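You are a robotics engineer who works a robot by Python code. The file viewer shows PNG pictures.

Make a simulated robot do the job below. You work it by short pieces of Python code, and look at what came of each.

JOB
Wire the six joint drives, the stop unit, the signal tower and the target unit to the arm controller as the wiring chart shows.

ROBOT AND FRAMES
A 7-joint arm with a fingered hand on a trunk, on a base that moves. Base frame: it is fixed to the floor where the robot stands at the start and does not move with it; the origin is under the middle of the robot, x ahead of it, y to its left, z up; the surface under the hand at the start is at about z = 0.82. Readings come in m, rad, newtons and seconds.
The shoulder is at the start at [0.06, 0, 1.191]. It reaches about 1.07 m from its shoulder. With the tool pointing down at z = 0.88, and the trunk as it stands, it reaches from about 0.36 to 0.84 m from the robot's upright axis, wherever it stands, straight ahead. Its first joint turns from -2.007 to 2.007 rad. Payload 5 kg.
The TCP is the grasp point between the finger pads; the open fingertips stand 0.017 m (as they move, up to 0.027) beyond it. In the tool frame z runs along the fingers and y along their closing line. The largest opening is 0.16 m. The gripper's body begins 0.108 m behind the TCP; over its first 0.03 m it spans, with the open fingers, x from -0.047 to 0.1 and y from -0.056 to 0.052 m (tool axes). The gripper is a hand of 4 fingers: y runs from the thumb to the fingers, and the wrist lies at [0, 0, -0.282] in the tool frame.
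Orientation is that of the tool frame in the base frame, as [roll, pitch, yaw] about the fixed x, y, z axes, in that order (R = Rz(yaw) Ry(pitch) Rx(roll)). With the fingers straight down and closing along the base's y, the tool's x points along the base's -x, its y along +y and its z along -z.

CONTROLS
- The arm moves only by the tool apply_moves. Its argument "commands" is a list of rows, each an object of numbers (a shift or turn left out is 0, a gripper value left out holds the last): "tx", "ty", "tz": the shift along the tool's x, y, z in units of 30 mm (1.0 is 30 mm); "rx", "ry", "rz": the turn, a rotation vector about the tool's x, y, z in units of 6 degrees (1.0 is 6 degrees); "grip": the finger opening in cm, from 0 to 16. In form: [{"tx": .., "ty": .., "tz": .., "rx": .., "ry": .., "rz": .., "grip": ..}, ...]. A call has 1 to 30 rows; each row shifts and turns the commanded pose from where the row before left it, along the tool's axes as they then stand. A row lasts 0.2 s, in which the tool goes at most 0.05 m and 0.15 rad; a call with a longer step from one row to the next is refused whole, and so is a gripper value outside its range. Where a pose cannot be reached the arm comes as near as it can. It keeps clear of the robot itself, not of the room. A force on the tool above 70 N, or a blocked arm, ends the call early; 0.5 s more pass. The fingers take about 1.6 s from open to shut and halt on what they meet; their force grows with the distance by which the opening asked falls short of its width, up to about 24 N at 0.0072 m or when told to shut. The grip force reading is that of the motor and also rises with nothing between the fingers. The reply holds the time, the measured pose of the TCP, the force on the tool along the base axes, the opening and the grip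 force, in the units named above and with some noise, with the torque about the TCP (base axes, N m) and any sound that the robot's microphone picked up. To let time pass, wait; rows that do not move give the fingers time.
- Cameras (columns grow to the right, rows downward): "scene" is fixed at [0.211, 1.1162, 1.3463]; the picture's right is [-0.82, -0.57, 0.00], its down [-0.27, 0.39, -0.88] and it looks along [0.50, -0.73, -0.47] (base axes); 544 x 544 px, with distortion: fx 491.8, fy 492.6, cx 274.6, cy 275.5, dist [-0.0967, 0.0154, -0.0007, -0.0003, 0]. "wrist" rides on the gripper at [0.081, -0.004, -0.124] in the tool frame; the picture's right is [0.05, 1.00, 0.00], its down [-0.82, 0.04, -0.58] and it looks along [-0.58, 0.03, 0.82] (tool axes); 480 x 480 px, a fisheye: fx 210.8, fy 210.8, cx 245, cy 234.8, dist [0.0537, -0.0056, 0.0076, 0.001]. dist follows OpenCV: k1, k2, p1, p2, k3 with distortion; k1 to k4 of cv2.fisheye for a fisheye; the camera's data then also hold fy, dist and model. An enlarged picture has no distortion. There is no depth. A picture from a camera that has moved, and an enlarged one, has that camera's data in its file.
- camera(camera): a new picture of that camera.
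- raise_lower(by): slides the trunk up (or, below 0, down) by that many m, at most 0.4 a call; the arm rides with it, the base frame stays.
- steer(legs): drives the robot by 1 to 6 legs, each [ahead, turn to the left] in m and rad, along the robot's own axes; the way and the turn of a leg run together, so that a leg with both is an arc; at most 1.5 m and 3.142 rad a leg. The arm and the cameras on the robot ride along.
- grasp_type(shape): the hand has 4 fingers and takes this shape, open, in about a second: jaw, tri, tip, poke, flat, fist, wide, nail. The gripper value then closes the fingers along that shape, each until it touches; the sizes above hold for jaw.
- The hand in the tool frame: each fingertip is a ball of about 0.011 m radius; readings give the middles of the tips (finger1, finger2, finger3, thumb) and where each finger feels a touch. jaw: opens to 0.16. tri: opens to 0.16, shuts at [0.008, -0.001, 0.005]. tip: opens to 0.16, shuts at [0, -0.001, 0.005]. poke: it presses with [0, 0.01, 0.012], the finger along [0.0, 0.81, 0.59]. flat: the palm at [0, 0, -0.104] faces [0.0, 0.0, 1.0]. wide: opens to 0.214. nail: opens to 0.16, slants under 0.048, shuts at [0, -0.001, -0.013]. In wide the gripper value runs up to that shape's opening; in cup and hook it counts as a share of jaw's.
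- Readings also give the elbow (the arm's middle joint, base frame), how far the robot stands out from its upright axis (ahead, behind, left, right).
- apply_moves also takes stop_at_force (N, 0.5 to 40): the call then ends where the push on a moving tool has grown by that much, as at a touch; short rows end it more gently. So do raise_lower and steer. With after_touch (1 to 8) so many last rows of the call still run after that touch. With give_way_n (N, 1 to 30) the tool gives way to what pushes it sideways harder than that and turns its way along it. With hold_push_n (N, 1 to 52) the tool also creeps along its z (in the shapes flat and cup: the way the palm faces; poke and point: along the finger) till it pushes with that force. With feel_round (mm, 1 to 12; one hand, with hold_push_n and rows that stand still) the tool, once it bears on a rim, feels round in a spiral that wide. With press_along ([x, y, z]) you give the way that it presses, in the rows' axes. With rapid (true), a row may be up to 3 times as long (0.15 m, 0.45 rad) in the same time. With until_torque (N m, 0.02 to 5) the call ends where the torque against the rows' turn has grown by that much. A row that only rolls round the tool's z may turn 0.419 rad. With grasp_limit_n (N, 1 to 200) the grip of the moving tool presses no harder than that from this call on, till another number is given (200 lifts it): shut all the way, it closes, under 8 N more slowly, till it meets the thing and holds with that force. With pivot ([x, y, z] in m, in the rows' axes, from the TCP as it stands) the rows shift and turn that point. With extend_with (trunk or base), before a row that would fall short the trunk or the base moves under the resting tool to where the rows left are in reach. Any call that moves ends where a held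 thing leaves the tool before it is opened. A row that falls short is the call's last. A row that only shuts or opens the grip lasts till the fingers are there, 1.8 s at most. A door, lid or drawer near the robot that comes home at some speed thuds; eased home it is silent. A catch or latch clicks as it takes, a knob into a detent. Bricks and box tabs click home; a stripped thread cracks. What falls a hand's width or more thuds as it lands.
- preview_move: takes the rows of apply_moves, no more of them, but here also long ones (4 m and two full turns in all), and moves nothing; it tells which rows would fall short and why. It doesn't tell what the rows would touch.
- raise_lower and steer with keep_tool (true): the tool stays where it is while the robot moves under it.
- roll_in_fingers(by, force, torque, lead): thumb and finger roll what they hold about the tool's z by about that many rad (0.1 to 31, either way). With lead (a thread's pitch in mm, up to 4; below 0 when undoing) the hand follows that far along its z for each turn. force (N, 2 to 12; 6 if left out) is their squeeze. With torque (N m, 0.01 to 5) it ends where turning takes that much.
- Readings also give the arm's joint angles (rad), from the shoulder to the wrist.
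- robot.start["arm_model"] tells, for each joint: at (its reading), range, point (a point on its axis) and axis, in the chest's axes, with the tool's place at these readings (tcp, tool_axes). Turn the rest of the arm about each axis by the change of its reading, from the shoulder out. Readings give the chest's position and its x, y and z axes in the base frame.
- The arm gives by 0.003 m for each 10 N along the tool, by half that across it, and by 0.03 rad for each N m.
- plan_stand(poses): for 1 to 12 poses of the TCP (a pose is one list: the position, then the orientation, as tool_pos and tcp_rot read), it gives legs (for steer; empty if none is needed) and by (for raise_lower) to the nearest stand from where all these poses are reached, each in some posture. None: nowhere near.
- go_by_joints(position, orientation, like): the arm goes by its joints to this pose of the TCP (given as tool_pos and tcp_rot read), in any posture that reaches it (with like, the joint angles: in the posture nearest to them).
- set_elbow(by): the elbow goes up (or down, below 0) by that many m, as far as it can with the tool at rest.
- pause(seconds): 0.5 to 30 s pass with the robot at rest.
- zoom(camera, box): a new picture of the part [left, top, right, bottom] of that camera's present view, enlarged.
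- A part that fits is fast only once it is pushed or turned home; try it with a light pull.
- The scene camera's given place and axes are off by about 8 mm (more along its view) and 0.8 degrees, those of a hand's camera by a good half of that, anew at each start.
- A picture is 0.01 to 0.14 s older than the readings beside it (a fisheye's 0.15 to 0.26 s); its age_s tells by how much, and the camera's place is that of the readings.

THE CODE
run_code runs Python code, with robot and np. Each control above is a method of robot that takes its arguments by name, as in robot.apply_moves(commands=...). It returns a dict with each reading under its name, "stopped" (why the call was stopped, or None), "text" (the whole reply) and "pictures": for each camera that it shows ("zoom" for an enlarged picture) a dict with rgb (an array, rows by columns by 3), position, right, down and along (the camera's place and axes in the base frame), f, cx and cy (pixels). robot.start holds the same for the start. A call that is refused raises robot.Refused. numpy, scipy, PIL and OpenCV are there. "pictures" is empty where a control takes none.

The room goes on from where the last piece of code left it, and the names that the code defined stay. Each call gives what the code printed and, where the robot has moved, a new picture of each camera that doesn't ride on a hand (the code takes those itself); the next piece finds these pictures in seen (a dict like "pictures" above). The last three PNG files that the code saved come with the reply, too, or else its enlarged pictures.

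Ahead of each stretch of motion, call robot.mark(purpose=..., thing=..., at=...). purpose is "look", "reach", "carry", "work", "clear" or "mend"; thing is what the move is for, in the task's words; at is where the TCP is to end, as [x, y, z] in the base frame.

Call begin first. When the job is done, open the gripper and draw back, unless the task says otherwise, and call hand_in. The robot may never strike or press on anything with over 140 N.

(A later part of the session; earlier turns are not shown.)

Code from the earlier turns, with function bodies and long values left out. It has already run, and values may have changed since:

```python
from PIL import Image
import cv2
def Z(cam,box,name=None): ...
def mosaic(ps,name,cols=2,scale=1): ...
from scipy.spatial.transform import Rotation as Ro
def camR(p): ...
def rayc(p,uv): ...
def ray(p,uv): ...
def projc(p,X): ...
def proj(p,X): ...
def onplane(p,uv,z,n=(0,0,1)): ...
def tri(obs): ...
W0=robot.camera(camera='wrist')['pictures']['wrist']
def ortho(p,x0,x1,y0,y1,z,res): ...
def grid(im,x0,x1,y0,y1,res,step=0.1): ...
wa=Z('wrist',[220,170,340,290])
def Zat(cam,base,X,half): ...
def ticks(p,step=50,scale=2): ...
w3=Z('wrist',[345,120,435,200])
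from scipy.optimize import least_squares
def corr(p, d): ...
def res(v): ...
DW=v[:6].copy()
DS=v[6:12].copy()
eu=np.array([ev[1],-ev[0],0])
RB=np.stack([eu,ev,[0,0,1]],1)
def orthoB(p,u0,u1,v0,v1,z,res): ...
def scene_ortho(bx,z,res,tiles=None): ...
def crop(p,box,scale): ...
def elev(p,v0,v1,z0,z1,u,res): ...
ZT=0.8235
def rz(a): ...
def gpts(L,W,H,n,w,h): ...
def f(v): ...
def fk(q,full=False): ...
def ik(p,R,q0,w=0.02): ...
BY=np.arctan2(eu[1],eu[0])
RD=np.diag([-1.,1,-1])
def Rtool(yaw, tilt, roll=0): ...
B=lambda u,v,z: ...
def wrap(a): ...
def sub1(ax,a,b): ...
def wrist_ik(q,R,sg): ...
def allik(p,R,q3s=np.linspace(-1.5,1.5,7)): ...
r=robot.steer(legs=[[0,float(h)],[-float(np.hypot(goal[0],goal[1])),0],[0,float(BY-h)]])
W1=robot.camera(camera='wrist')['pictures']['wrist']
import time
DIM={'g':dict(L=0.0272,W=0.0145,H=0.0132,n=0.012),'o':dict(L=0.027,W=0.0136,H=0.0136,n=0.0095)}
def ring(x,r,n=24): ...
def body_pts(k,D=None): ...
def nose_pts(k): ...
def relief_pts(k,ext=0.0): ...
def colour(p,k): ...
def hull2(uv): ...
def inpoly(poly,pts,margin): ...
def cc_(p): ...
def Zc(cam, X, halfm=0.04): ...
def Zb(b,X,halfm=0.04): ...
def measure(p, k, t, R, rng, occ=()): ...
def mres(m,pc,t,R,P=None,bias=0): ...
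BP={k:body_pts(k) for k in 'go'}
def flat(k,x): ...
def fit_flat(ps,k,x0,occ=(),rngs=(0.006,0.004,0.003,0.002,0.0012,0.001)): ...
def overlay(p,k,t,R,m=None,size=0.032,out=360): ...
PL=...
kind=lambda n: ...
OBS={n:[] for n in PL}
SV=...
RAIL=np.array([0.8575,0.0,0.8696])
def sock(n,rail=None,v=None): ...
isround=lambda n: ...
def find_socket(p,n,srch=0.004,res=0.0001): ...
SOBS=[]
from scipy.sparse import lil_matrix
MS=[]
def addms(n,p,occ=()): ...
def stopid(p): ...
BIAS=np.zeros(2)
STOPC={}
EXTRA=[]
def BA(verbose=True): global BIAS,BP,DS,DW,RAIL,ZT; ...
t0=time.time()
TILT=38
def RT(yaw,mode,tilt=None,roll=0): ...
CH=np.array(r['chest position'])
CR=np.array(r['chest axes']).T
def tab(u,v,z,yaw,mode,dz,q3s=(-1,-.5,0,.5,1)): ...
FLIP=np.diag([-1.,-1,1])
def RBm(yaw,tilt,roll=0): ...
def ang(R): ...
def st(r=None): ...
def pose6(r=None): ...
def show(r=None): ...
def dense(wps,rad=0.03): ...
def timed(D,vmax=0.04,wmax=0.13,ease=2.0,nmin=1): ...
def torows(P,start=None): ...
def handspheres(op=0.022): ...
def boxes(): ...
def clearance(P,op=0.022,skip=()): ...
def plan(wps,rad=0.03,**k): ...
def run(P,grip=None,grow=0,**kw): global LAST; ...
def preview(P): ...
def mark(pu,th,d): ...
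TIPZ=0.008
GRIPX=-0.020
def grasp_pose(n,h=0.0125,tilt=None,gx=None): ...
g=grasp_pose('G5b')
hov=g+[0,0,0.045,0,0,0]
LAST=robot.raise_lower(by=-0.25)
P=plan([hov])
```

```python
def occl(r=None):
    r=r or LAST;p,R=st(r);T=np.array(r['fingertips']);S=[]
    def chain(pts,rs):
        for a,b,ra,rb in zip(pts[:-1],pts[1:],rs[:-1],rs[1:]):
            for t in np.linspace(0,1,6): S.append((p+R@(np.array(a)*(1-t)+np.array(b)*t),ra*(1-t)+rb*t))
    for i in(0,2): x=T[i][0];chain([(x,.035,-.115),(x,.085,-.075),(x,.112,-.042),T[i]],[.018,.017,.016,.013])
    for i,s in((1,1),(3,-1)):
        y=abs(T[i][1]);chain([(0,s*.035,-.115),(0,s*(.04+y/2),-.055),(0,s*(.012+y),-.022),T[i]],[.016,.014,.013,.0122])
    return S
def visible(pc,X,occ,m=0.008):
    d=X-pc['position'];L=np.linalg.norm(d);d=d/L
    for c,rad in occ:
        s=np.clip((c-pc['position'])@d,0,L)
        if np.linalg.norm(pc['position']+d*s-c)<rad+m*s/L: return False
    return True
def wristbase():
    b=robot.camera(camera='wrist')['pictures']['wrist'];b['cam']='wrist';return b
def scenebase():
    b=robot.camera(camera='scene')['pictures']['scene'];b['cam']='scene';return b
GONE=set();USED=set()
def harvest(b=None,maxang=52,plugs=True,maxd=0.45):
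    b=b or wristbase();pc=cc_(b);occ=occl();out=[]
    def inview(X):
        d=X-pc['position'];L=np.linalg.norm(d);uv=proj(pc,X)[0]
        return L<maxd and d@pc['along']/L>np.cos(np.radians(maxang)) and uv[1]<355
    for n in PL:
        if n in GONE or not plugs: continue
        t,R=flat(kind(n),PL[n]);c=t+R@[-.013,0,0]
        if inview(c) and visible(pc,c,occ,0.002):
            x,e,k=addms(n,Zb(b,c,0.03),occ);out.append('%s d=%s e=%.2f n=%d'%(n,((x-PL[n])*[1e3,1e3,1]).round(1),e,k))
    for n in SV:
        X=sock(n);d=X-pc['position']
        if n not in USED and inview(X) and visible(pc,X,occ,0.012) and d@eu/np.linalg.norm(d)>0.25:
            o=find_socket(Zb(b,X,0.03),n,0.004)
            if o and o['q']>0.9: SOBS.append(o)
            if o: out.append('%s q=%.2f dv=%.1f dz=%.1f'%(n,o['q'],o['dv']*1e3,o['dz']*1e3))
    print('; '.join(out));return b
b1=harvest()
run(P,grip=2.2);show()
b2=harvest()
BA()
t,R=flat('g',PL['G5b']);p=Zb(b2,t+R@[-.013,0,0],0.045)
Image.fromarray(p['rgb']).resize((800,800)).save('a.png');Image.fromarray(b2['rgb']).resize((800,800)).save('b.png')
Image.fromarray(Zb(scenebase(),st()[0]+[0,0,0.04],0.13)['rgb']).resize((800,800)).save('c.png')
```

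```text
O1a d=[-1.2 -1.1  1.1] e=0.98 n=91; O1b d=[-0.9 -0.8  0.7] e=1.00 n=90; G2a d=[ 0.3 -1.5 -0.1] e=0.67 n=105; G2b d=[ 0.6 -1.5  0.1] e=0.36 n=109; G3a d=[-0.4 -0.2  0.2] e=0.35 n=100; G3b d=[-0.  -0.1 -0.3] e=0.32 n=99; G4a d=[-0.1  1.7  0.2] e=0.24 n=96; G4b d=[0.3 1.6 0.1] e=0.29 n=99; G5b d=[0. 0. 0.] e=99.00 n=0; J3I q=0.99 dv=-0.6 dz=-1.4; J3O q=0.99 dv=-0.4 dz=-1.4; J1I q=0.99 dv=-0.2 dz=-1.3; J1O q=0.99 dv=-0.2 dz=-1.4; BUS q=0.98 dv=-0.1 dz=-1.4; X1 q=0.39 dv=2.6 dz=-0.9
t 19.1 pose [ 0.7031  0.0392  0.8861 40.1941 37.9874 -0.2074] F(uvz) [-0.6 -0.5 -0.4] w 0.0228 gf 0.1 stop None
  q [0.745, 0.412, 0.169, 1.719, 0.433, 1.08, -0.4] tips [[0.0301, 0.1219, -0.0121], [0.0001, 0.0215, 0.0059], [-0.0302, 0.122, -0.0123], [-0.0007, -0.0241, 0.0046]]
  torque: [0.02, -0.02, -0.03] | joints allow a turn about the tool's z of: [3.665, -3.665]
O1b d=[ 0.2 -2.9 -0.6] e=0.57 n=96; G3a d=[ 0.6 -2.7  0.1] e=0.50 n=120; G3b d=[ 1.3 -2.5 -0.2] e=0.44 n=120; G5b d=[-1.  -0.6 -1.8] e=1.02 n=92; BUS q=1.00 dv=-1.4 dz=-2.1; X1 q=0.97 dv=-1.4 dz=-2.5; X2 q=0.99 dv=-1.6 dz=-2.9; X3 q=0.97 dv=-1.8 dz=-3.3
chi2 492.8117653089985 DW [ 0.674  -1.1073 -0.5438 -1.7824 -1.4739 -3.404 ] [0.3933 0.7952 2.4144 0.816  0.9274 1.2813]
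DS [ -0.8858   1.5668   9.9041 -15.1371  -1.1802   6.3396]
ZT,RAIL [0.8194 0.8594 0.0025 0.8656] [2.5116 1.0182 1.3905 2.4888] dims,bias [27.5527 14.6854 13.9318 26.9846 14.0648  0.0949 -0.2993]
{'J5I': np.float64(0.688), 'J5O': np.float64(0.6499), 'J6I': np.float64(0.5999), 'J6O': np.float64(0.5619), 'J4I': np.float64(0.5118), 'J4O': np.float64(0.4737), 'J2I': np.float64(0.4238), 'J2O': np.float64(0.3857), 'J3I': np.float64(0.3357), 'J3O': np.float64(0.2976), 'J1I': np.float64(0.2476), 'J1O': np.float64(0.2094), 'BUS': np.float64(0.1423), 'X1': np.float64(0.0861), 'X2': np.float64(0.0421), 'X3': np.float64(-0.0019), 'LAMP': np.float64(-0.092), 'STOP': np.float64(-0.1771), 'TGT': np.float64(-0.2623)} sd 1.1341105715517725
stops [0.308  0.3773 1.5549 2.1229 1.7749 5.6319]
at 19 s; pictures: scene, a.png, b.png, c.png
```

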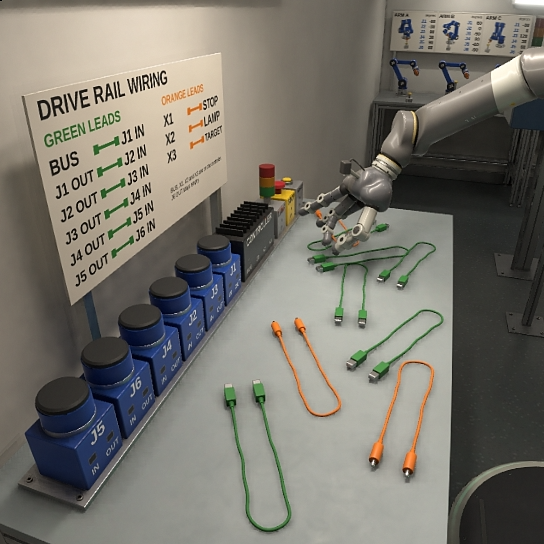

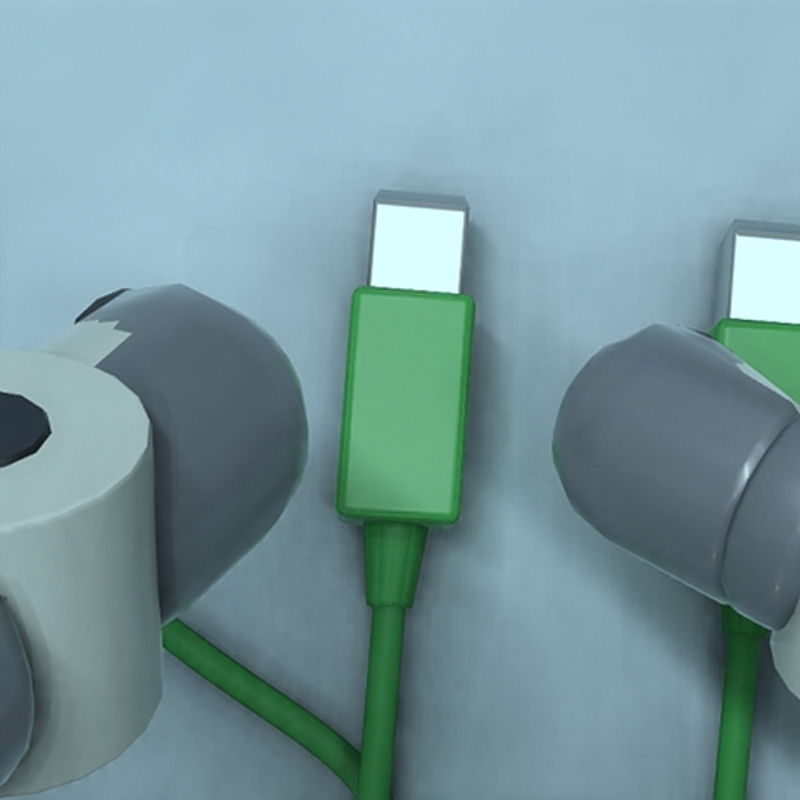

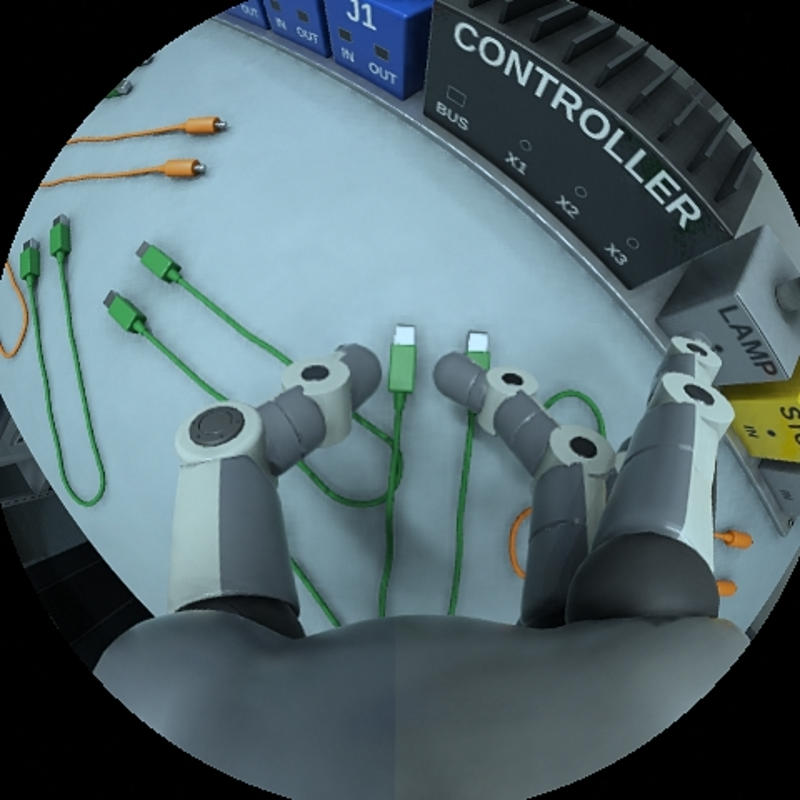

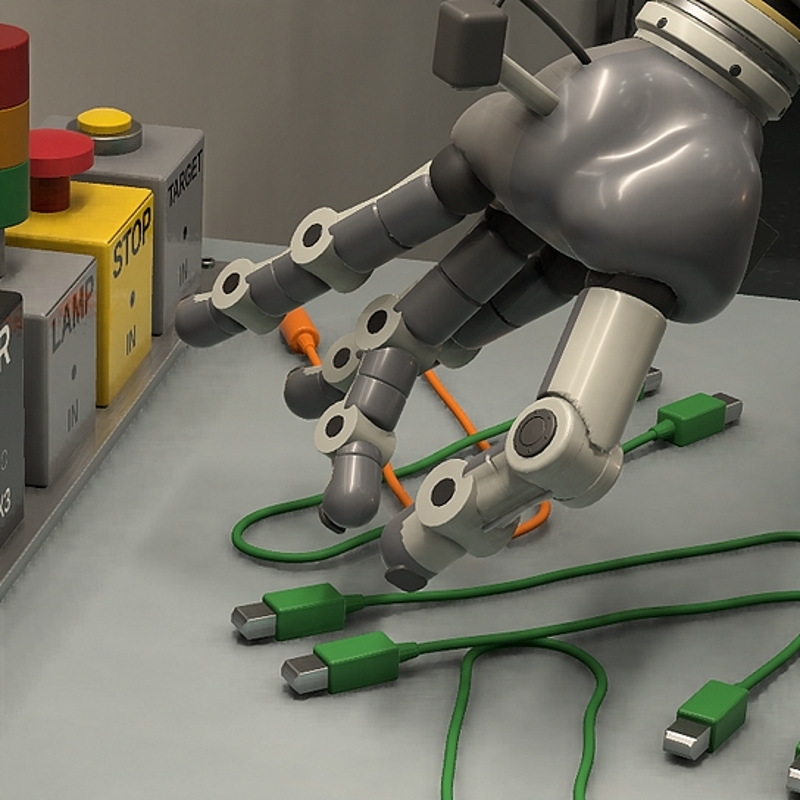

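```python
import inspect
def drawtips(p,im,r=None,sc=1):
    r=r or LAST;P0,R=st(r);pc=cc_(p)
    for T in r['fingertips']:
        c=P0+R@np.array(T);d=c-pc['position'];L=np.linalg.norm(d);d/=L
        if d@pc['along']<0.3: continue
        a=np.cross(d,pc['right']);a/=np.linalg.norm(a);b=np.cross(d,a);th=np.linspace(0,2*np.pi,40)
        uv=proj(pc,c+0.011*(np.cos(th)[:,None]*a+np.sin(th)[:,None]*b))*sc
        cv2.polylines(im,[np.round(uv*16).astype(np.int32)],True,(255,0,0),1,cv2.LINE_AA,4)
    return im
im=cv2.resize(p['rgb'],None,fx=2,fy=2,interpolation=cv2.INTER_CUBIC);drawtips(p,im,sc=2)
x,ms,e=fit_flat([p],'g',PL['G5b'],occl());print(x,e,PL['G5b'])
t,R=flat('g',x)
for Pp in(BP['g'],nose_pts('g')):
    uv=proj(cc_(p),Pp@R.T+t)*2;cv2.polylines(im,[np.round(uv[hull2(uv)]*16).astype(np.int32)],True,(255,0,255),1,cv2.LINE_AA,4)
Image.fromarray(im).save('a.png')
for s,c in STOPC.items():print(s,c*1e3)
for i in range(5):
    q=robot.camera(camera='wrist');w=q['pictures']['wrist'];print(w['position'],w['right'],w['along'],q.get('tool_pos'),q.get('tcp_rot'))
P0,R=st();print(R.T@(w['position']-P0),R.T@camR(w))
qq=np.array(LAST['joint angles']);a,b=fk(qq);print(np.array(LAST['chest axes']).T@a+LAST['chest position']-P0,Ro.from_matrix(R.T@np.array(LAST['chest axes']).T@b).as_rotvec())
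```

```text
[ 0.7218  0.0565 38.347 ] 0.6463360059231456 [ 0.7212  0.0565 38.9287]
(np.float64(0.439), np.float64(0.329), np.float64(1.272)) [ 0.308  -0.2132  1.5549  0.6525 -0.157   0.8789]
(np.float64(0.462), np.float64(-0.049), np.float64(1.271)) [-0.2881 -0.1414 -0.2751  0.3431 -0.1768  0.6542]
(np.float64(0.44), np.float64(0.33), np.float64(1.022)) [-0.0602  0.3773 -0.2438  0.3391  1.7749  0.1406]
(np.float64(0.652), np.float64(0.231), np.float64(1.032)) [ 0.0571 -0.0003 -0.0976 -2.1229 -1.2284 -5.6319]
[0.6518 0.2313 1.0324] [ 0.8579 -0.5126  0.0352] [ 0.0546  0.0227 -0.9982] None None
[0.6518 0.2313 1.0324] [ 0.8579 -0.5126  0.0352] [ 0.0546  0.0227 -0.9982] None None
[0.6518 0.2313 1.0324] [ 0.8579 -0.5126  0.0352] [ 0.0546  0.0227 -0.9982] None None
[0.6518 0.2313 1.0324] [ 0.8579 -0.5126  0.0352] [ 0.0546  0.0227 -0.9982] None None
[0.6518 0.2313 1.0324] [ 0.8579 -0.5126  0.0352] [ 0.0546  0.0227 -0.9982] None None
[ 0.0803 -0.0041 -0.1229] [[ 0.051  -0.8159 -0.576 ]
 [ 0.9987  0.0415  0.0297]
 [-0.0003 -0.5768  0.8169]]
[ 0.0003  0.0003 -0.0004] [-0.0005  0.0003 -0.0001]
at 19 s; pictures: a.png
```

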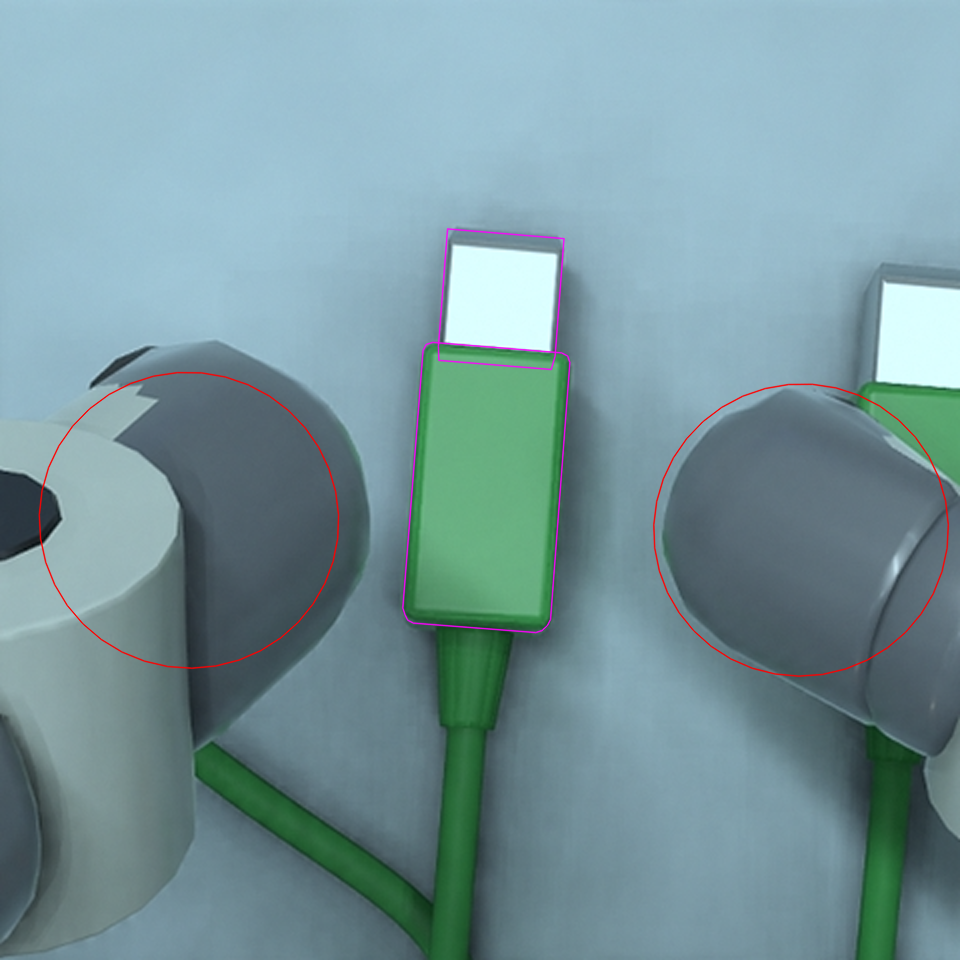

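```python
RD_=[(robot.start,W0),({'tool_pos':[0.5154,0.3603,1.1478],'tcp_rot':[-3.141,0.0,-2.806]},W1),(None,b1),(LAST,b2)]
for rr_,w in RD_:
    if rr_ is None: P0=B(0.5969,0.1969,0.8974);R=RBm(182.5175,0,-0.0913)
    else: P0,R=st(rr_)
    print((R.T@(w['position']-P0))*1e3,Ro.from_matrix((st(robot.start)[1].T@camR(W0)).T@R.T@camR(w)).as_rotvec()*1e3)
print(robot.start['text'])
```

```text
[  82.9279   -5.6494 -124.6083] [-0. -0. -0.]
[  82.6305   -4.0848 -124.1976] [ 1.0614 -2.1343 -1.2369]
[  80.916    -3.4317 -124.3056] [ 1.4494 -4.3707 -1.766 ]
[  80.34     -4.0793 -122.9054] [ 2.095  -1.3587 -1.1985]
clock: 0.0
tool_pos: [0.5449, -0.0433, 1.146]
tcp_rot: [-3.14, -0.001, -3.141]
contact_force: [0.1, 0.4, 0.1]
torque: [-0.01, 0.01, 0.01]
gripper_width: 0.1598
grip_force: 0.0
shape: jaw
fingertips: [[0.0305, 0.0899, 0.0068], [-0.0008, 0.0894, 0.0067], [-0.0306, 0.0896, 0.0069], [0.0, -0.0924, 0.0043]]
joint angles: [0.593, 0.23, 0.576, 1.819, -0.513, 1.335, -1.916]
elbow: [0.1707, -0.0494, 1.5614]
trunk travel left (down, up): [-0.8, 0.19]
robot x, y, heading: [0.0007, -0.0017, -0.003]
stands out: [0.603, 0.302, 0.345, 0.345]
chest position: [0.0005, -0.0004, 1.1918]
chest axes: [[1.0, 0.0, 0.0], [0.0, 1.0, 0.0], [0.0, 0.0, 1.0]]
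at 19 s; pictures: none, as the robot has not moved
```

```python
import copy
MOUNT_T=np.array([0.081,-0.004,-0.124])
TP=[st(robot.start),st(RD_[1][0]),(B(0.5969,0.1969,0.8974),RBm(182.5175,0,-0.0913)),st(LAST)]
MOUNT_R=Ro.from_matrix([R.T@camR(w) for (P0,R),(_,w) in zip(TP,RD_)]).mean().as_matrix();print(MOUNT_R.T)
allp={id(o['p']):o['p'] for o in MS+SOBS if o['p']['cam']=='wrist'}.values()
for p_ in allp:
    k=int(np.argmin([np.linalg.norm(p_['position']-w['position']) for _,w in RD_]))
    p_['given']=(p_['position'].copy(),camR(p_));p_['tool']=TP[k];p_['stop']=k
def setpose(p_,a):
    P0,R=p_['tool'];g=p_['given']
    p_['position']=a*(P0+R@MOUNT_T)+(1-a)*g[0]
    Rr=g[1]@Ro.from_rotvec(a*Ro.from_matrix(g[1].T@R@MOUNT_R).as_rotvec()).as_matrix()
    p_['right'],p_['down'],p_['along']=Rr.T
def stopid(p): return p.get('stop') if p['cam']=='wrist' else None
STOPC={}
for a in(0,1):
    for p_ in allp:setpose(p_,a)
    BA();
    for s,c in STOPC.items():print(s,c*1e3)
```

```text
[[ 0.0505  0.9987  0.0001]
 [-0.8153  0.0413 -0.5775]
 [-0.5768  0.0291  0.8164]]
chi2 492.8036334145015 DW [ 0.6741 -1.1077 -0.5427 -1.7828 -1.4726 -3.4054] [0.3933 0.7952 2.4144 0.8159 0.9275 1.2813]
DS [ -0.8841   1.5683   9.9009 -15.1372  -1.1827   6.3384]
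ZT,RAIL [0.8194 0.8594 0.0025 0.8656] [2.5116 1.0183 1.3906 2.4888] dims,bias [27.5527 14.6854 13.9318 26.9846 14.0648  0.0949 -0.2993]
{'J5I': np.float64(0.688), 'J5O': np.float64(0.6499), 'J6I': np.float64(0.5999), 'J6O': np.float64(0.5619), 'J4I': np.float64(0.5118), 'J4O': np.float64(0.4737), 'J2I': np.float64(0.4238), 'J2O': np.float64(0.3857), 'J3I': np.float64(0.3357), 'J3O': np.float64(0.2976), 'J1I': np.float64(0.2476), 'J1O': np.float64(0.2094), 'BUS': np.float64(0.1423), 'X1': np.float64(0.0861), 'X2': np.float64(0.0421), 'X3': np.float64(-0.0019), 'LAMP': np.float64(-0.092), 'STOP': np.float64(-0.1771), 'TGT': np.float64(-0.2623)} sd 1.134121617923446
stops [0.3082 0.3767 1.5536 2.1216 1.7759 5.6334]
0 [-0.2888 -0.1412 -0.2757  0.3428 -0.1766  0.6536]
1 [ 0.3082 -0.2134  1.5536  0.6526 -0.1565  0.8782]
2 [-0.06    0.3767 -0.2444  0.3392  1.7759  0.14  ]
3 [ 0.0571 -0.0003 -0.0978 -2.1216 -1.2299 -5.6334]
chi2 518.5660839160699 DW [ 0.3095 -1.2915 -0.8992 -1.7091 -1.0254 -4.165 ] [0.4024 0.8036 2.4215 0.8221 0.9443 1.3346]
DS [  0.5904   0.1107  13.7922 -15.049   -1.9375   5.898 ]
ZT,RAIL [0.8213 0.8584 0.0016 0.8673] [2.5387 1.0418 1.4438 2.5141] dims,bias [27.4234 14.6128 13.8666 26.8533 13.992   0.1046 -0.2864]
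{'J5I': np.float64(0.6854), 'J5O': np.float64(0.6474), 'J6I': np.float64(0.5976), 'J6O': np.float64(0.5598), 'J4I': np.float64(0.51), 'J4O': np.float64(0.472), 'J2I': np.float64(0.4223), 'J2O': np.float64(0.3844), 'J3I': np.float64(0.3346), 'J3O': np.float64(0.2968), 'J1I': np.float64(0.2469), 'J1O': np.float64(0.209), 'BUS': np.float64(0.1421), 'X1': np.float64(0.0862), 'X2': np.float64(0.0424), 'X3': np.float64(-0.0014), 'LAMP': np.float64(-0.0911), 'STOP': np.float64(-0.1758), 'TGT': np.float64(-0.2606)} sd 1.144121228893322
stops [0.1517 1.8512 1.241  1.7074 1.6083 5.7351]
0 [-0.1517 -0.0591 -0.9292 -0.2155  1.6083  1.5994]
1 [ 0.0425 -0.6669  1.241   0.9102 -0.4162  0.703 ]
2 [ 0.0107  1.8512 -0.559   0.5653  0.0153 -0.3525]
3 [ 0.1008 -0.1184  0.4764 -1.7074 -0.996  -5.7351]
at 19 s; pictures: none, as the robot has not moved
```

```python
for p_ in allp:setpose(p_,0.5)
NSTOP=[4,LAST['clock']]
_Zb0=Zb
def tagw(p):
    if LAST['clock']!=NSTOP[1]: NSTOP[0]+=1;NSTOP[1]=LAST['clock']
    p['cam']='wrist';p['given']=(p['position'].copy(),camR(p));p['tool']=st();p['stop']=NSTOP[0];setpose(p,0.5);return p
NSTOP[0]=3
def wristbase(): return tagw(robot.camera(camera='wrist')['pictures']['wrist'])
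def Zb(b,X,halfm=0.04):
    p=_Zb0(b,X,halfm)
    return tagw(p) if b['cam']=='wrist' else p
src=open('/dev/null').read()
STOPSIG=(0.0007,0.003)
def BA(verbose=True):
    global DW,DS,ZT,RAIL,BIAS,BP
    names=sorted({m['n'] for m in MS});sn=list(SV);stops=sorted({stopid(o['p']) for o in MS+SOBS}-{None})
    o_s=23;o_p=o_s+len(sn);o_t=o_p+3*len(names)
    v0=np.r_[DW,DS,ZT,RAIL,DIM['g']['L'],DIM['g']['W'],DIM['g']['H'],DIM['o']['L'],DIM['o']['W'],BIAS,[SV[n] for n in sn],np.concatenate([np.array(PL[n])*[1,1,.001] for n in names]),np.concatenate([STOPC.get(s,np.zeros(6)) for s in stops])]
    def cam(p,v):
        if p['cam']=='scene': return corr(p,v[6:12]),list(range(6,12))
        i=o_t+6*stops.index(stopid(p));return corr(p,v[:6]+v[i:i+6]),list(range(6))+list(range(i,i+6))
    def f(v,dep=None):
        D={'g':dict(L=v[16],W=v[17],H=v[18]),'o':dict(L=v[19],W=v[20],H=v[20])};bp={k:body_pts(k,D[k]) for k in 'go'};r=[]
        for m in MS:
            pc,ix=cam(m['p'],v);i=o_p+3*names.index(m['n']);k=m['k']
            e=mres(m,pc,B(v[i],v[i+1],v[12]+D[k]['H']/2),rz(BY+np.radians(v[i+2]*1000)),bp[k],v[21+(m['p']['cam']=='wrist')]*1000)
            sg=np.hypot(0.5,0.00008*m['pxm'])*np.sqrt(len(e)/8);r.append(e/sg)
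            if dep is not None: dep.append(ix+[12]+list(range(16,23))+[i,i+1,i+2])
        for o in SOBS:
            pc,ix=cam(o['p'],v);i=o_s+sn.index(o['n']);X=sock(o['n'],v[13:16],v[i])
            pxm=pc['f']/((X-pc['position'])@pc['along'])
            r.append((proj(pc,X)[0]-o['uv'])/np.hypot(0.4,0.0001*pxm))
            if dep is not None: dep.append(ix+[13,14,15,i])
        pri=np.r_[[.003]*3,[.005]*3,.005,.005,.009,[.009]*3]
        for i in range(12):
            r.append([v[i]/pri[i]])
            if dep is not None: dep.append([i])
        for j in range(6*len(stops)):
            r.append([v[o_t+j]/STOPSIG[j%6>2]])
            if dep is not None: dep.append([o_t+j])
        for i,val,sg in EXTRA:
            r.append([(v[i]-val)/sg])
            if dep is not None: dep.append([i])
        if dep is not None: return r
        return np.concatenate(r)
    dep=[];rr=f(v0,dep);Sp=lil_matrix((sum(len(a) for a in rr),len(v0)));k=0
    for a,d in zip(rr,dep): Sp[k:k+len(a),d]=1;k+=len(a)
    from scipy.optimize._numdiff import approx_derivative,group_columns
    Sp=Sp.tocsr();gr=group_columns(Sp);v=v0.copy()
    for it in range(4):
        r=f(v);J=approx_derivative(f,v,method='2-point',abs_step=1e-7,f0=r,sparsity=(Sp,gr)).toarray()
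        w=1/np.sqrt(np.sqrt(1+(r/1.5)**2));Jw=J*w[:,None];Hh=Jw.T@Jw;v-=np.linalg.solve(Hh,Jw.T@(r*w))
    sd=np.sqrt(np.diag(np.linalg.inv(Hh)))
    DW,DS,ZT,RAIL=v[:6].copy(),v[6:12].copy(),v[12],v[13:16].copy();BIAS=v[21:23].copy()
    DIM['g'].update(L=v[16],W=v[17],H=v[18]);DIM['o'].update(L=v[19],W=v[20],H=v[20]);BP={k:body_pts(k) for k in 'go'}
    for j,n in enumerate(sn): SV[n]=float(v[o_s+j])
    for j,n in enumerate(names): PL[n]=v[o_p+3*j:o_p+3*j+3]*[1,1,1000]
    for j,s in enumerate(stops): STOPC[s]=v[o_t+6*j:o_t+6*j+6]
    if verbose:
        print('chi2 %.0f'%(f(v)**2).sum(),'DW',(DW*1e3).round(1),(sd[:6]*1e3).round(1),'DS',(DS*1e3).round(1));print('ZT,RAIL',v[12:16],(sd[12:16]*1e3).round(1),'dims,bias',(v[16:23]*1e3).round(2))
        print('last stops',[(s,(STOPC[s]*1e3).round(1)) for s in stops[-3:]])
BA()
GRIPX=-0.021;YOFF=-2.5;ROLL=-2.0;PINCH=np.array([0,0.0,0.0053])
def grasp_pose(x,h=0.013,tilt=None,gx=None):
    u,v,yaw=x;tilt=TILT if tilt is None else tilt;gx=GRIPX if gx is None else gx
    c=np.array([u+gx*np.cos(np.radians(yaw)),v+gx*np.sin(np.radians(yaw)),ZT+h])
    return np.r_[c-RB.T@RBm(yaw+YOFF,tilt,ROLL)@PINCH,yaw+YOFF,tilt,ROLL]
def up(d,h): return np.array(d)+[0,0,h,0,0,0]
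b=wristbase();t,R=flat('g',PL['G5b']);p=Zb(b,t+R@[-.013,0,0],0.035)
x,ms,e=fit_flat([p],'g',PL['G5b'],occl());print(x,e)
g=grasp_pose(x);print(g,pose6())
P=np.r_[plan([up(g,0.022),up(g,0.006)],rad=0.01,vmax=0.005,ease=1),[up(g,h) for h in np.arange(0.005,-0.0061,-0.001)]]
mark('reach','green lead plug',g)
run(P,stop_at_force=2.0);show();print('pinch h',(st()[0]+st()[1]@PINCH)[2])
def look2(X=None,hw=0.035,hs=0.05,name='a.png'):
    X=st()[0]+st()[1]@[0.008,0,0.012] if X is None else X
    pw=Zb(wristbase(),X,hw);ps=Zb(scenebase(),X,hs)
    mosaic([cv2.resize(pw['rgb'],(700,700),interpolation=cv2.INTER_CUBIC),cv2.resize(ps['rgb'],(700,700),interpolation=cv2.INTER_CUBIC)],name);return pw,ps
pw,ps=look2()
```

```text
chi2 455 DW [ 0.4 -1.2 -0.8 -1.7 -1.  -4.4] [0.5 0.9 2.5 1.6 1.7 2.2] DS [  0.7   1.   12.  -15.   -2.    5.8]
ZT,RAIL [0.8204 0.8585 0.0014 0.8665] [2.6 1.2 2.  2.6] dims,bias [27.49 14.65 13.91 26.92 14.03  0.08 -0.3 ]
last stops [(1, array([ 0.3, -0.5,  1.3,  1.2, -0.4,  0.9])), (2, array([-0. ,  0.9, -0.6,  0.8,  1. ,  0.1])), (3, array([ 0.1, -0.1,  0.2, -3.2, -2.1, -6. ]))]
[ 0.7216  0.0567 38.4314] 0.7560218544189357
[ 0.7024  0.0419  0.8376 35.9314 38.     -2.    ] [ 0.7031  0.0392  0.8861 40.1941 37.9874 -0.2074]
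t 22.7 pose [ 0.7028  0.0425  0.8396 35.96   38.0746 -2.1021] F(uvz) [-0.1  0.2  0.8] w 0.0228 gf 0.0 stop stopped in row 16: the force on the tool changed by as much as was asked; the commanded pose now lies on the row's line, as far along as the tool got
  q [0.737, 0.424, 0.178, 1.833, 0.581, 0.874, -0.412] tips [[0.0301, 0.1219, -0.0121], [0.0001, 0.0215, 0.0059], [-0.0302, 0.122, -0.0123], [-0.0007, -0.0241, 0.0046]]
  torque: [0.03, 0.04, 0.02] | touch: [-, -, -, [-0.0079, -0.0267, 0.0188]] | joints allow a turn about the tool's z of: [3.665, -3.84] | stopped in row 16: the force on the tool changed by as much as was asked; the commanded pose now lies on the row's line, as far along as the tool got
pinch h 0.8354306024297173
at 23 s; pictures: scene, a.png
```

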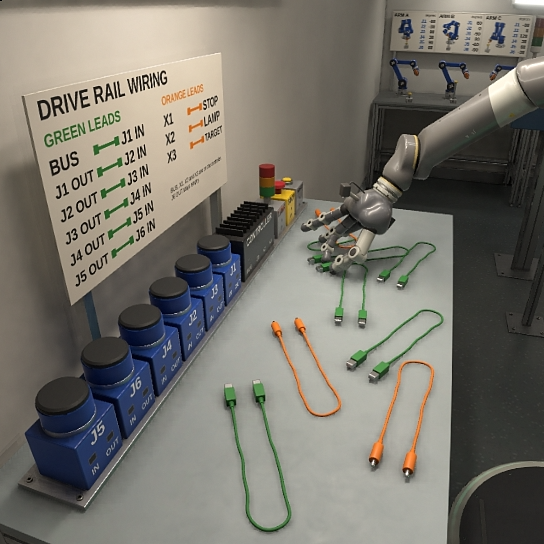

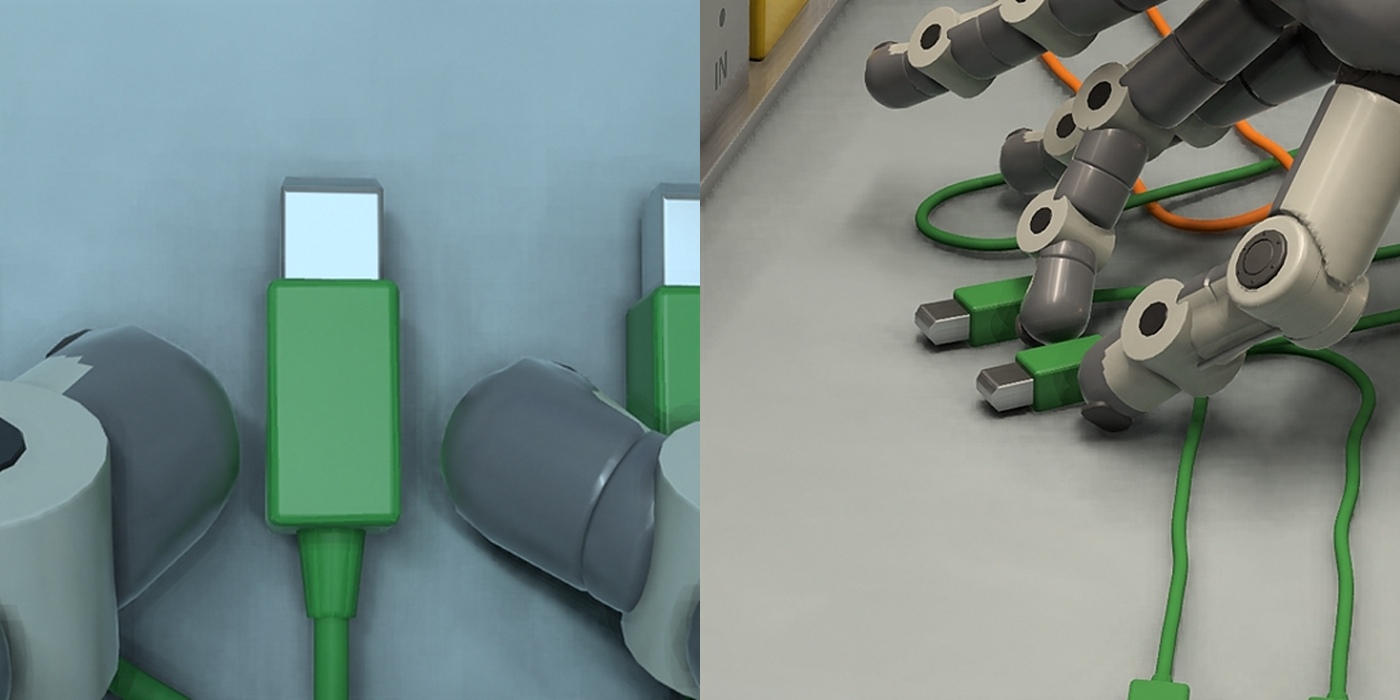

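```python
addms('G5b',pw,occl())
EXTRA=[(12,0.8193,0.0008)];BA()
def fit6(ps,k,t,R,occ=(),rngs=(0.004,0.0025,0.0015,0.001,0.0008),sig=(0.003,0.15)):
    t0,R0_=t.copy(),R.copy();x=np.zeros(6);pcs=[cc_(p) for p in ps]
    po=lambda y:(t0+R0_@y[:3],R0_@Ro.from_rotvec(y[3:]).as_matrix())
    for rng in rngs:
        ms=[measure(p,k,*po(x),rng,occ) for p in ps]
        def f(y):
            r=[mres(m,pc,*po(y),BP[k],BIAS[int(m['p']['cam']=='wrist')]*1000)/0.6/np.sqrt(max(len(m['I']),1)/20) for m,pc in zip(ms,pcs)]
            return np.concatenate(r+[y[:3]/sig[0],y[3:]/sig[1]])
        s=least_squares(f,x,loss='soft_l1',f_scale=0.7,x_scale=[.001]*3+[.03]*3);x=s.x
    sd=np.sqrt(np.diag(np.linalg.inv(s.jac.T@s.jac)))
    return po(x)+(ms,sd)
def pang(R): 
    z,y,x=Ro.from_matrix(RB.T@R).as_euler('ZYX',degrees=True);return np.array([z,-y,x])  # yaw, nose-up, roll
c=pose6();d=c.copy();d[5]=-1.0;d[2]-=0.0012;d[:2]+=0.0009*np.array([-np.sin(np.radians(c[3])),np.cos(np.radians(c[3]))])
mark('reach','green lead plug',d)
rows=torows([d])+[{'grip':0}]
LAST=robot.apply_moves(commands=rows);show()
pw,ps=look2()
t,R=flat('g',PL['G5b']);t,R,ms,sd=fit6([pw],'g',t,R,occl());print(RB.T@t,pang(R),sd*1e3)
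```

```text
chi2 462 DW [ 0.6 -1.6  0.5 -1.8 -0.2 -5. ] [0.4 0.5 1.  1.5 1.6 2.1] DS [  1.    2.   12.5 -15.   -2.6   5.4]
ZT,RAIL [0.8194 0.8587 0.0008 0.8655] [0.8 0.7 2.  0.8] dims,bias [27.47 14.67 13.91 26.92 14.04  0.06 -0.31]
last stops [(2, array([-0.1,  1. , -0.8,  0.9,  0.6,  0.1])), (3, array([-0.1, -0.2, -0. , -2.9, -3.1, -6.1])), (4, array([ 0.2,  0. ,  0.5, -0.4,  2.4, -0.3]))]
t 24.2 pose [ 0.7014  0.0419  0.8397 35.9034 37.8816 -1.1575] F(uvz) [0.4 0.1 2.5] w 0.0097 gf 24.1 stop None
  q [0.737, 0.429, 0.173, 1.822, 0.565, 0.895, -0.403] tips [[0.0297, 0.1121, -0.0043], [0.0003, 0.0145, 0.0059], [-0.0299, 0.115, -0.0073], [-0.0002, -0.0166, 0.0036]]
  torque: [-0.19, -0.18, 0.04] | touch: [-, [-0.0011, 0.0068, 0.0054], [-0.0357, 0.1148, 0.0003], [-0.001, -0.0084, 0.0071]] | joints allow a turn about the tool's z of: [3.665, -3.84]
[0.7198 0.0566 0.827 ] [39.5403  1.1377  1.2654] [ 0.1999  0.0721  1.4563 12.6731 25.692   8.47  ]
at 24 s; pictures: scene, a.png
```

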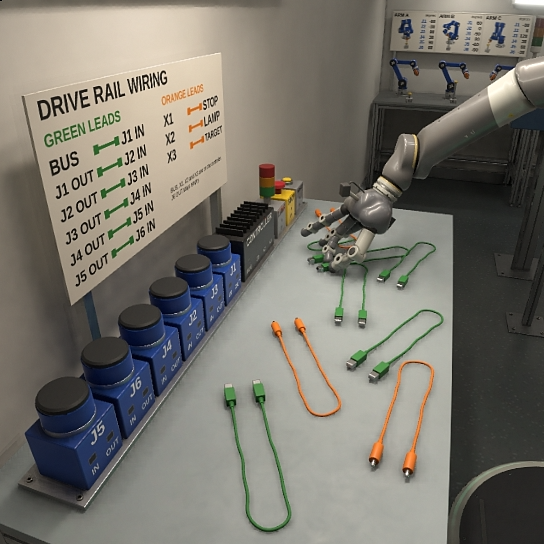

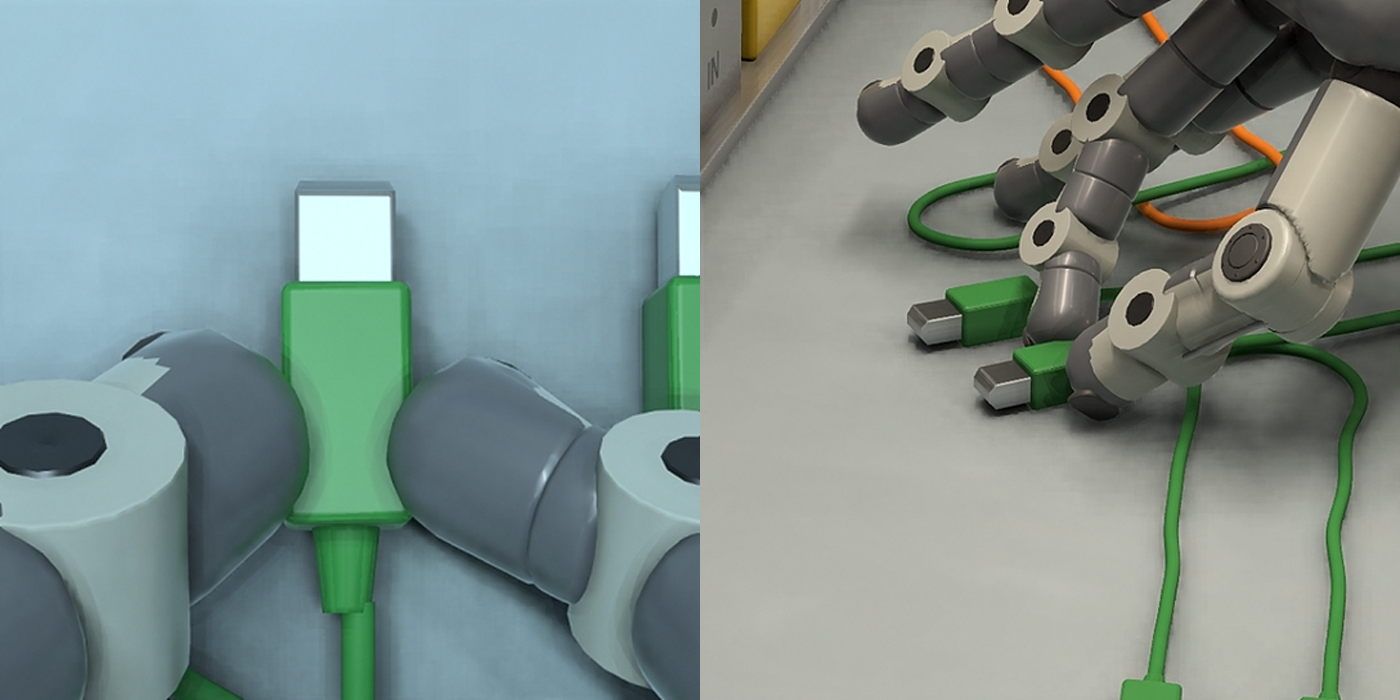

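```python
def inhand(t,R,r=None):
    P0,Rt=st(r);return Rt.T@(t-P0),Rt.T@R
def fromhand(H,r=None):
    P0,Rt=st(r);return P0+Rt@H[0],Rt@H[1]
t,R=flat('g',fit_flat([pw],'g',PL['G5b'],occl())[0]);H0=inhand(t,R);print('in hand',H0[0],RB.T@t,pang(R))
GONE.add('G5b')
c=pose6();d=up(c,0.048);d[:2]+=[0.012,0.02]
mark('carry','green lead plug',d)
run(plan([up(c,0.025),d],rad=0.015,vmax=0.012));show()
pw,ps=look2(name='a.png')
t,R=fromhand(H0);print('pred',RB.T@t,pang(R))
for pp in([pw],[pw,ps]):
    t2,R2,ms,sd=fit6(pp,'g',t,R,occl());print(RB.T@t2,pang(R2),sd*1e3)
mosaic([overlay(pw,'g',t2,R2,ms[0],out=600),overlay(ps,'g',t2,R2,ms[1],out=600)],'b.png')
```

```text
in hand [ 0.0103 -0.0013  0.0249] [0.7199 0.0565 0.8264] [39.4292 -0.      0.    ]
t 26.0 pose [ 0.714   0.0629  0.8885 35.9869 37.879  -0.9766] F(uvz) [-0.3 -0.1 -0.3] w 0.0099 gf 10.4 stop None
  q [0.679, 0.368, 0.159, 1.773, 0.49, 0.963, -0.286] tips [[0.0296, 0.0974, 0.0043], [0.0003, 0.0145, 0.0059], [-0.0294, 0.095, 0.0049], [-0.0002, -0.0166, 0.0036]]
  torque: [-0.02, -0.02, 0.0] | touch: [-, [-0.001, 0.0076, 0.0068], -, [-0.0016, -0.007, 0.0059]] | joints allow a turn about the tool's z of: [3.491, -3.84]
pred [0.7323 0.0776 0.8752] [39.5126  0.0085  0.1807]
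[0.7329 0.0762 0.8767] [39.1578  5.1165 -6.1593] [ 0.3499  0.0737  0.9873  9.1792 74.3668  5.7952]
[0.7325 0.0765 0.8751] [39.9352  0.1425  1.1872] [ 0.0788  0.0505  0.1672  6.3391 15.7909  6.9151]
at 26 s; pictures: scene, a.png, b.png
```

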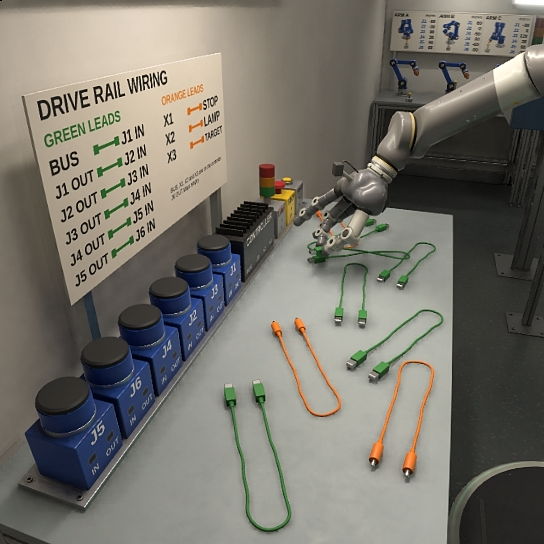

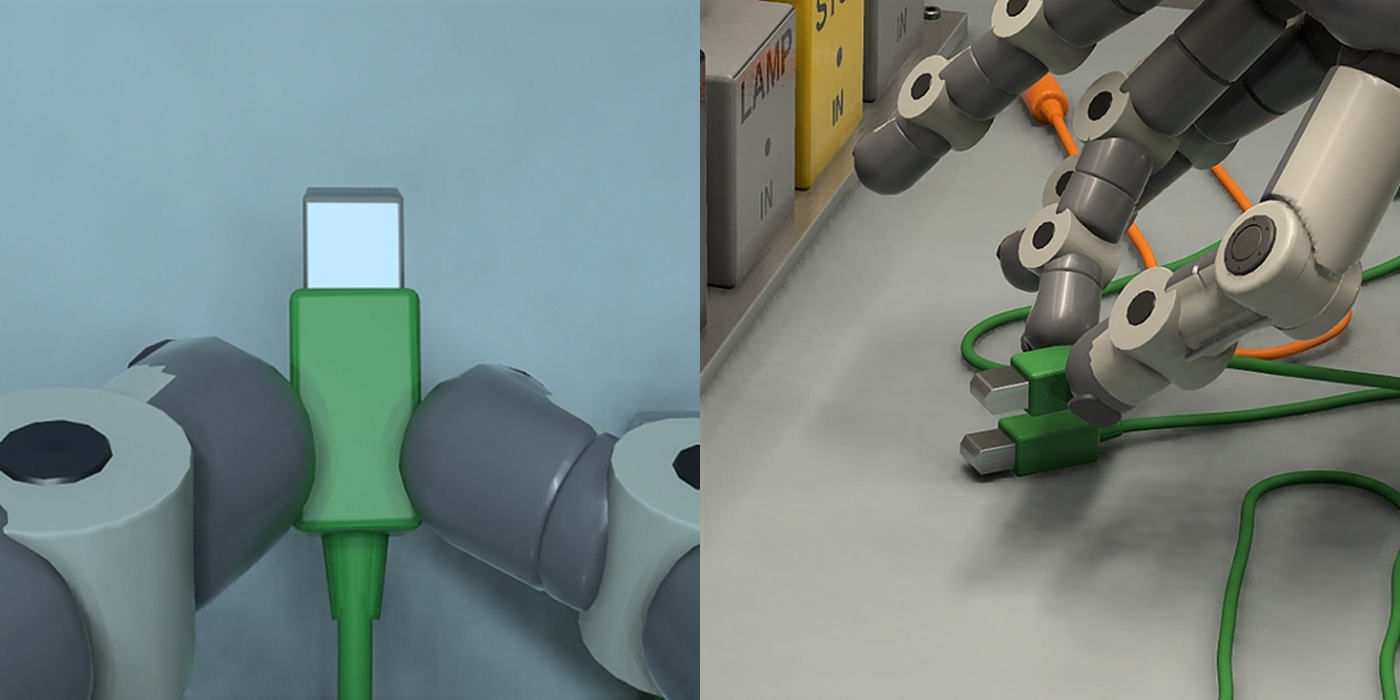

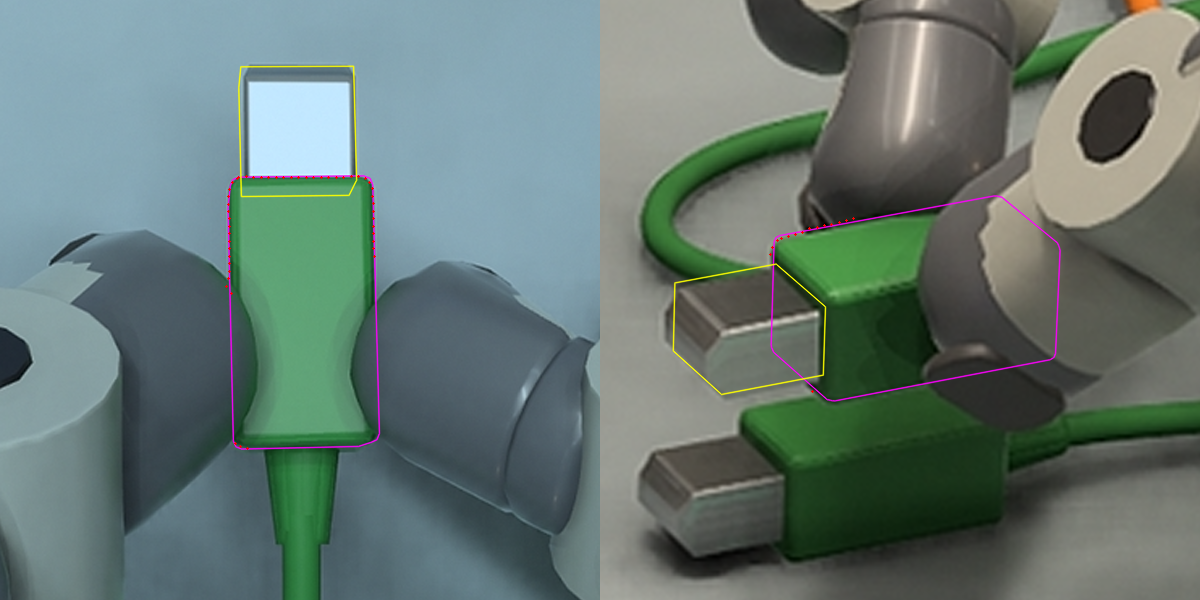

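```python
LAST=robot.pause(seconds=0.5);show()
```

```text
t 26.5 pose [ 0.7138  0.0628  0.8883 36.0221 37.8784 -0.9313] F(uvz) [ 0.5 -0.1 -0.3] w 0.0099 gf 10.8 stop None
  q [0.681, 0.37, 0.159, 1.773, 0.492, 0.963, -0.288] tips [[0.0296, 0.0974, 0.0043], [0.0003, 0.0145, 0.0059], [-0.0294, 0.095, 0.0049], [-0.0002, -0.0166, 0.0036]]
  mean force: [0.16, 0.28, 0.04] | torque: [0.02, 0.02, 0.01] | touch: [-, [-0.0009, 0.0078, 0.0068], -, [-0.0009, -0.0067, 0.0061]]
at 27 s; pictures: scene
```

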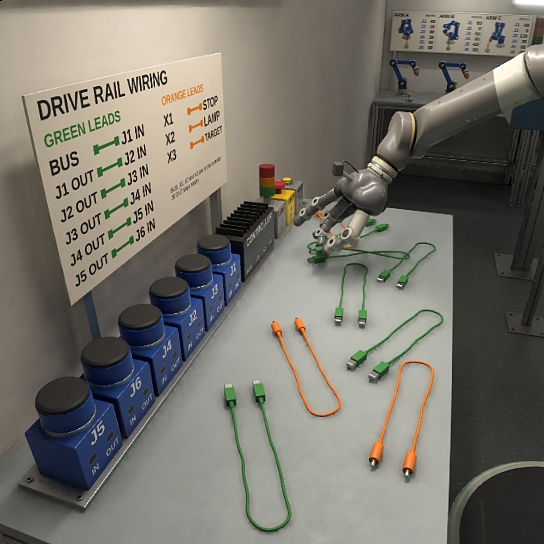

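```python
def fit3(p,k,t,R,occ=(),rngs=(0.003,0.0015,0.001,0.0008)):
    # x,y,yaw in the plug's own plane
    t2,R2,ms,sd=fit6([p],k,t,R,occ,rngs,sig=(np.array([.003,.003,.00002]),np.array([.0005,.0005,.15])));return t2,R2,ms[0]
t,R,m=fit3(pw,'g',*fromhand(H0),occl());H=inhand(t,R);print(H[0],H0[0],pang(R))
def hand_for(n,H,gap,dv=0,dz=0,k='g',pitch=0,yaw=0):
    # gap: distance of the body's front face from the unit's face
    Rp=RB@Ro.from_euler('ZYX',[yaw-np.degrees(RAIL[1]),-pitch,0],degrees=True).as_matrix();tp=sock(n)+RB@[0,dv,dz]-Rp[:,0]*gap
    if k=='o':
        # free about its axis: keep the hand's roll
        a=ang(Rp@H[1].T);Rp=Rp@Ro.from_euler('x',-1.0-a[2],degrees=True).as_matrix()
    Rt=Rp@H[1].T;return np.r_[RB.T@(tp-Rt@H[0]),ang(Rt)]
d=hand_for('J1O',H,0.032);d0=hand_for('J1O',H,0.055);print(d)
P=plan([d0,d],vmax=0.03);print(clearance(P,0.01),len(P))
mark('carry','green lead plug',d)
run(P,grip=0.5);show()
pw,ps=look2(name='a.png',hw=0.045)
```

```text
[ 0.0101 -0.0003  0.0247] [ 0.0103 -0.0013  0.0249] [39.6516  0.0118  0.231 ]
[ 0.8036  0.2111  0.8788 -3.673  37.8813 -1.1626]
{} 9
t 28.8 pose [ 0.8037  0.21    0.8804 -3.6016 37.7071 -0.9788] F(uvz) [-0.1 -0.2 -0.8] w 0.0097 gf 7.7 stop None
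  q [-0.173, 0.367, -0.251, 1.808, 0.002, 0.374, 1.464] tips [[0.0303, 0.0929, 0.005], [0.0003, 0.0145, 0.0059], [-0.0307, 0.0939, 0.0045], [0.0004, -0.0181, 0.0042]]
  torque: [0.0, -0.01, 0.04] | touch: [-, [-0.0008, 0.0068, 0.0072], -, [-0.0011, -0.0081, 0.0076]] | joints allow a turn about the tool's z of: [2.618, -5.236]
at 29 s; pictures: scene, a.png
```

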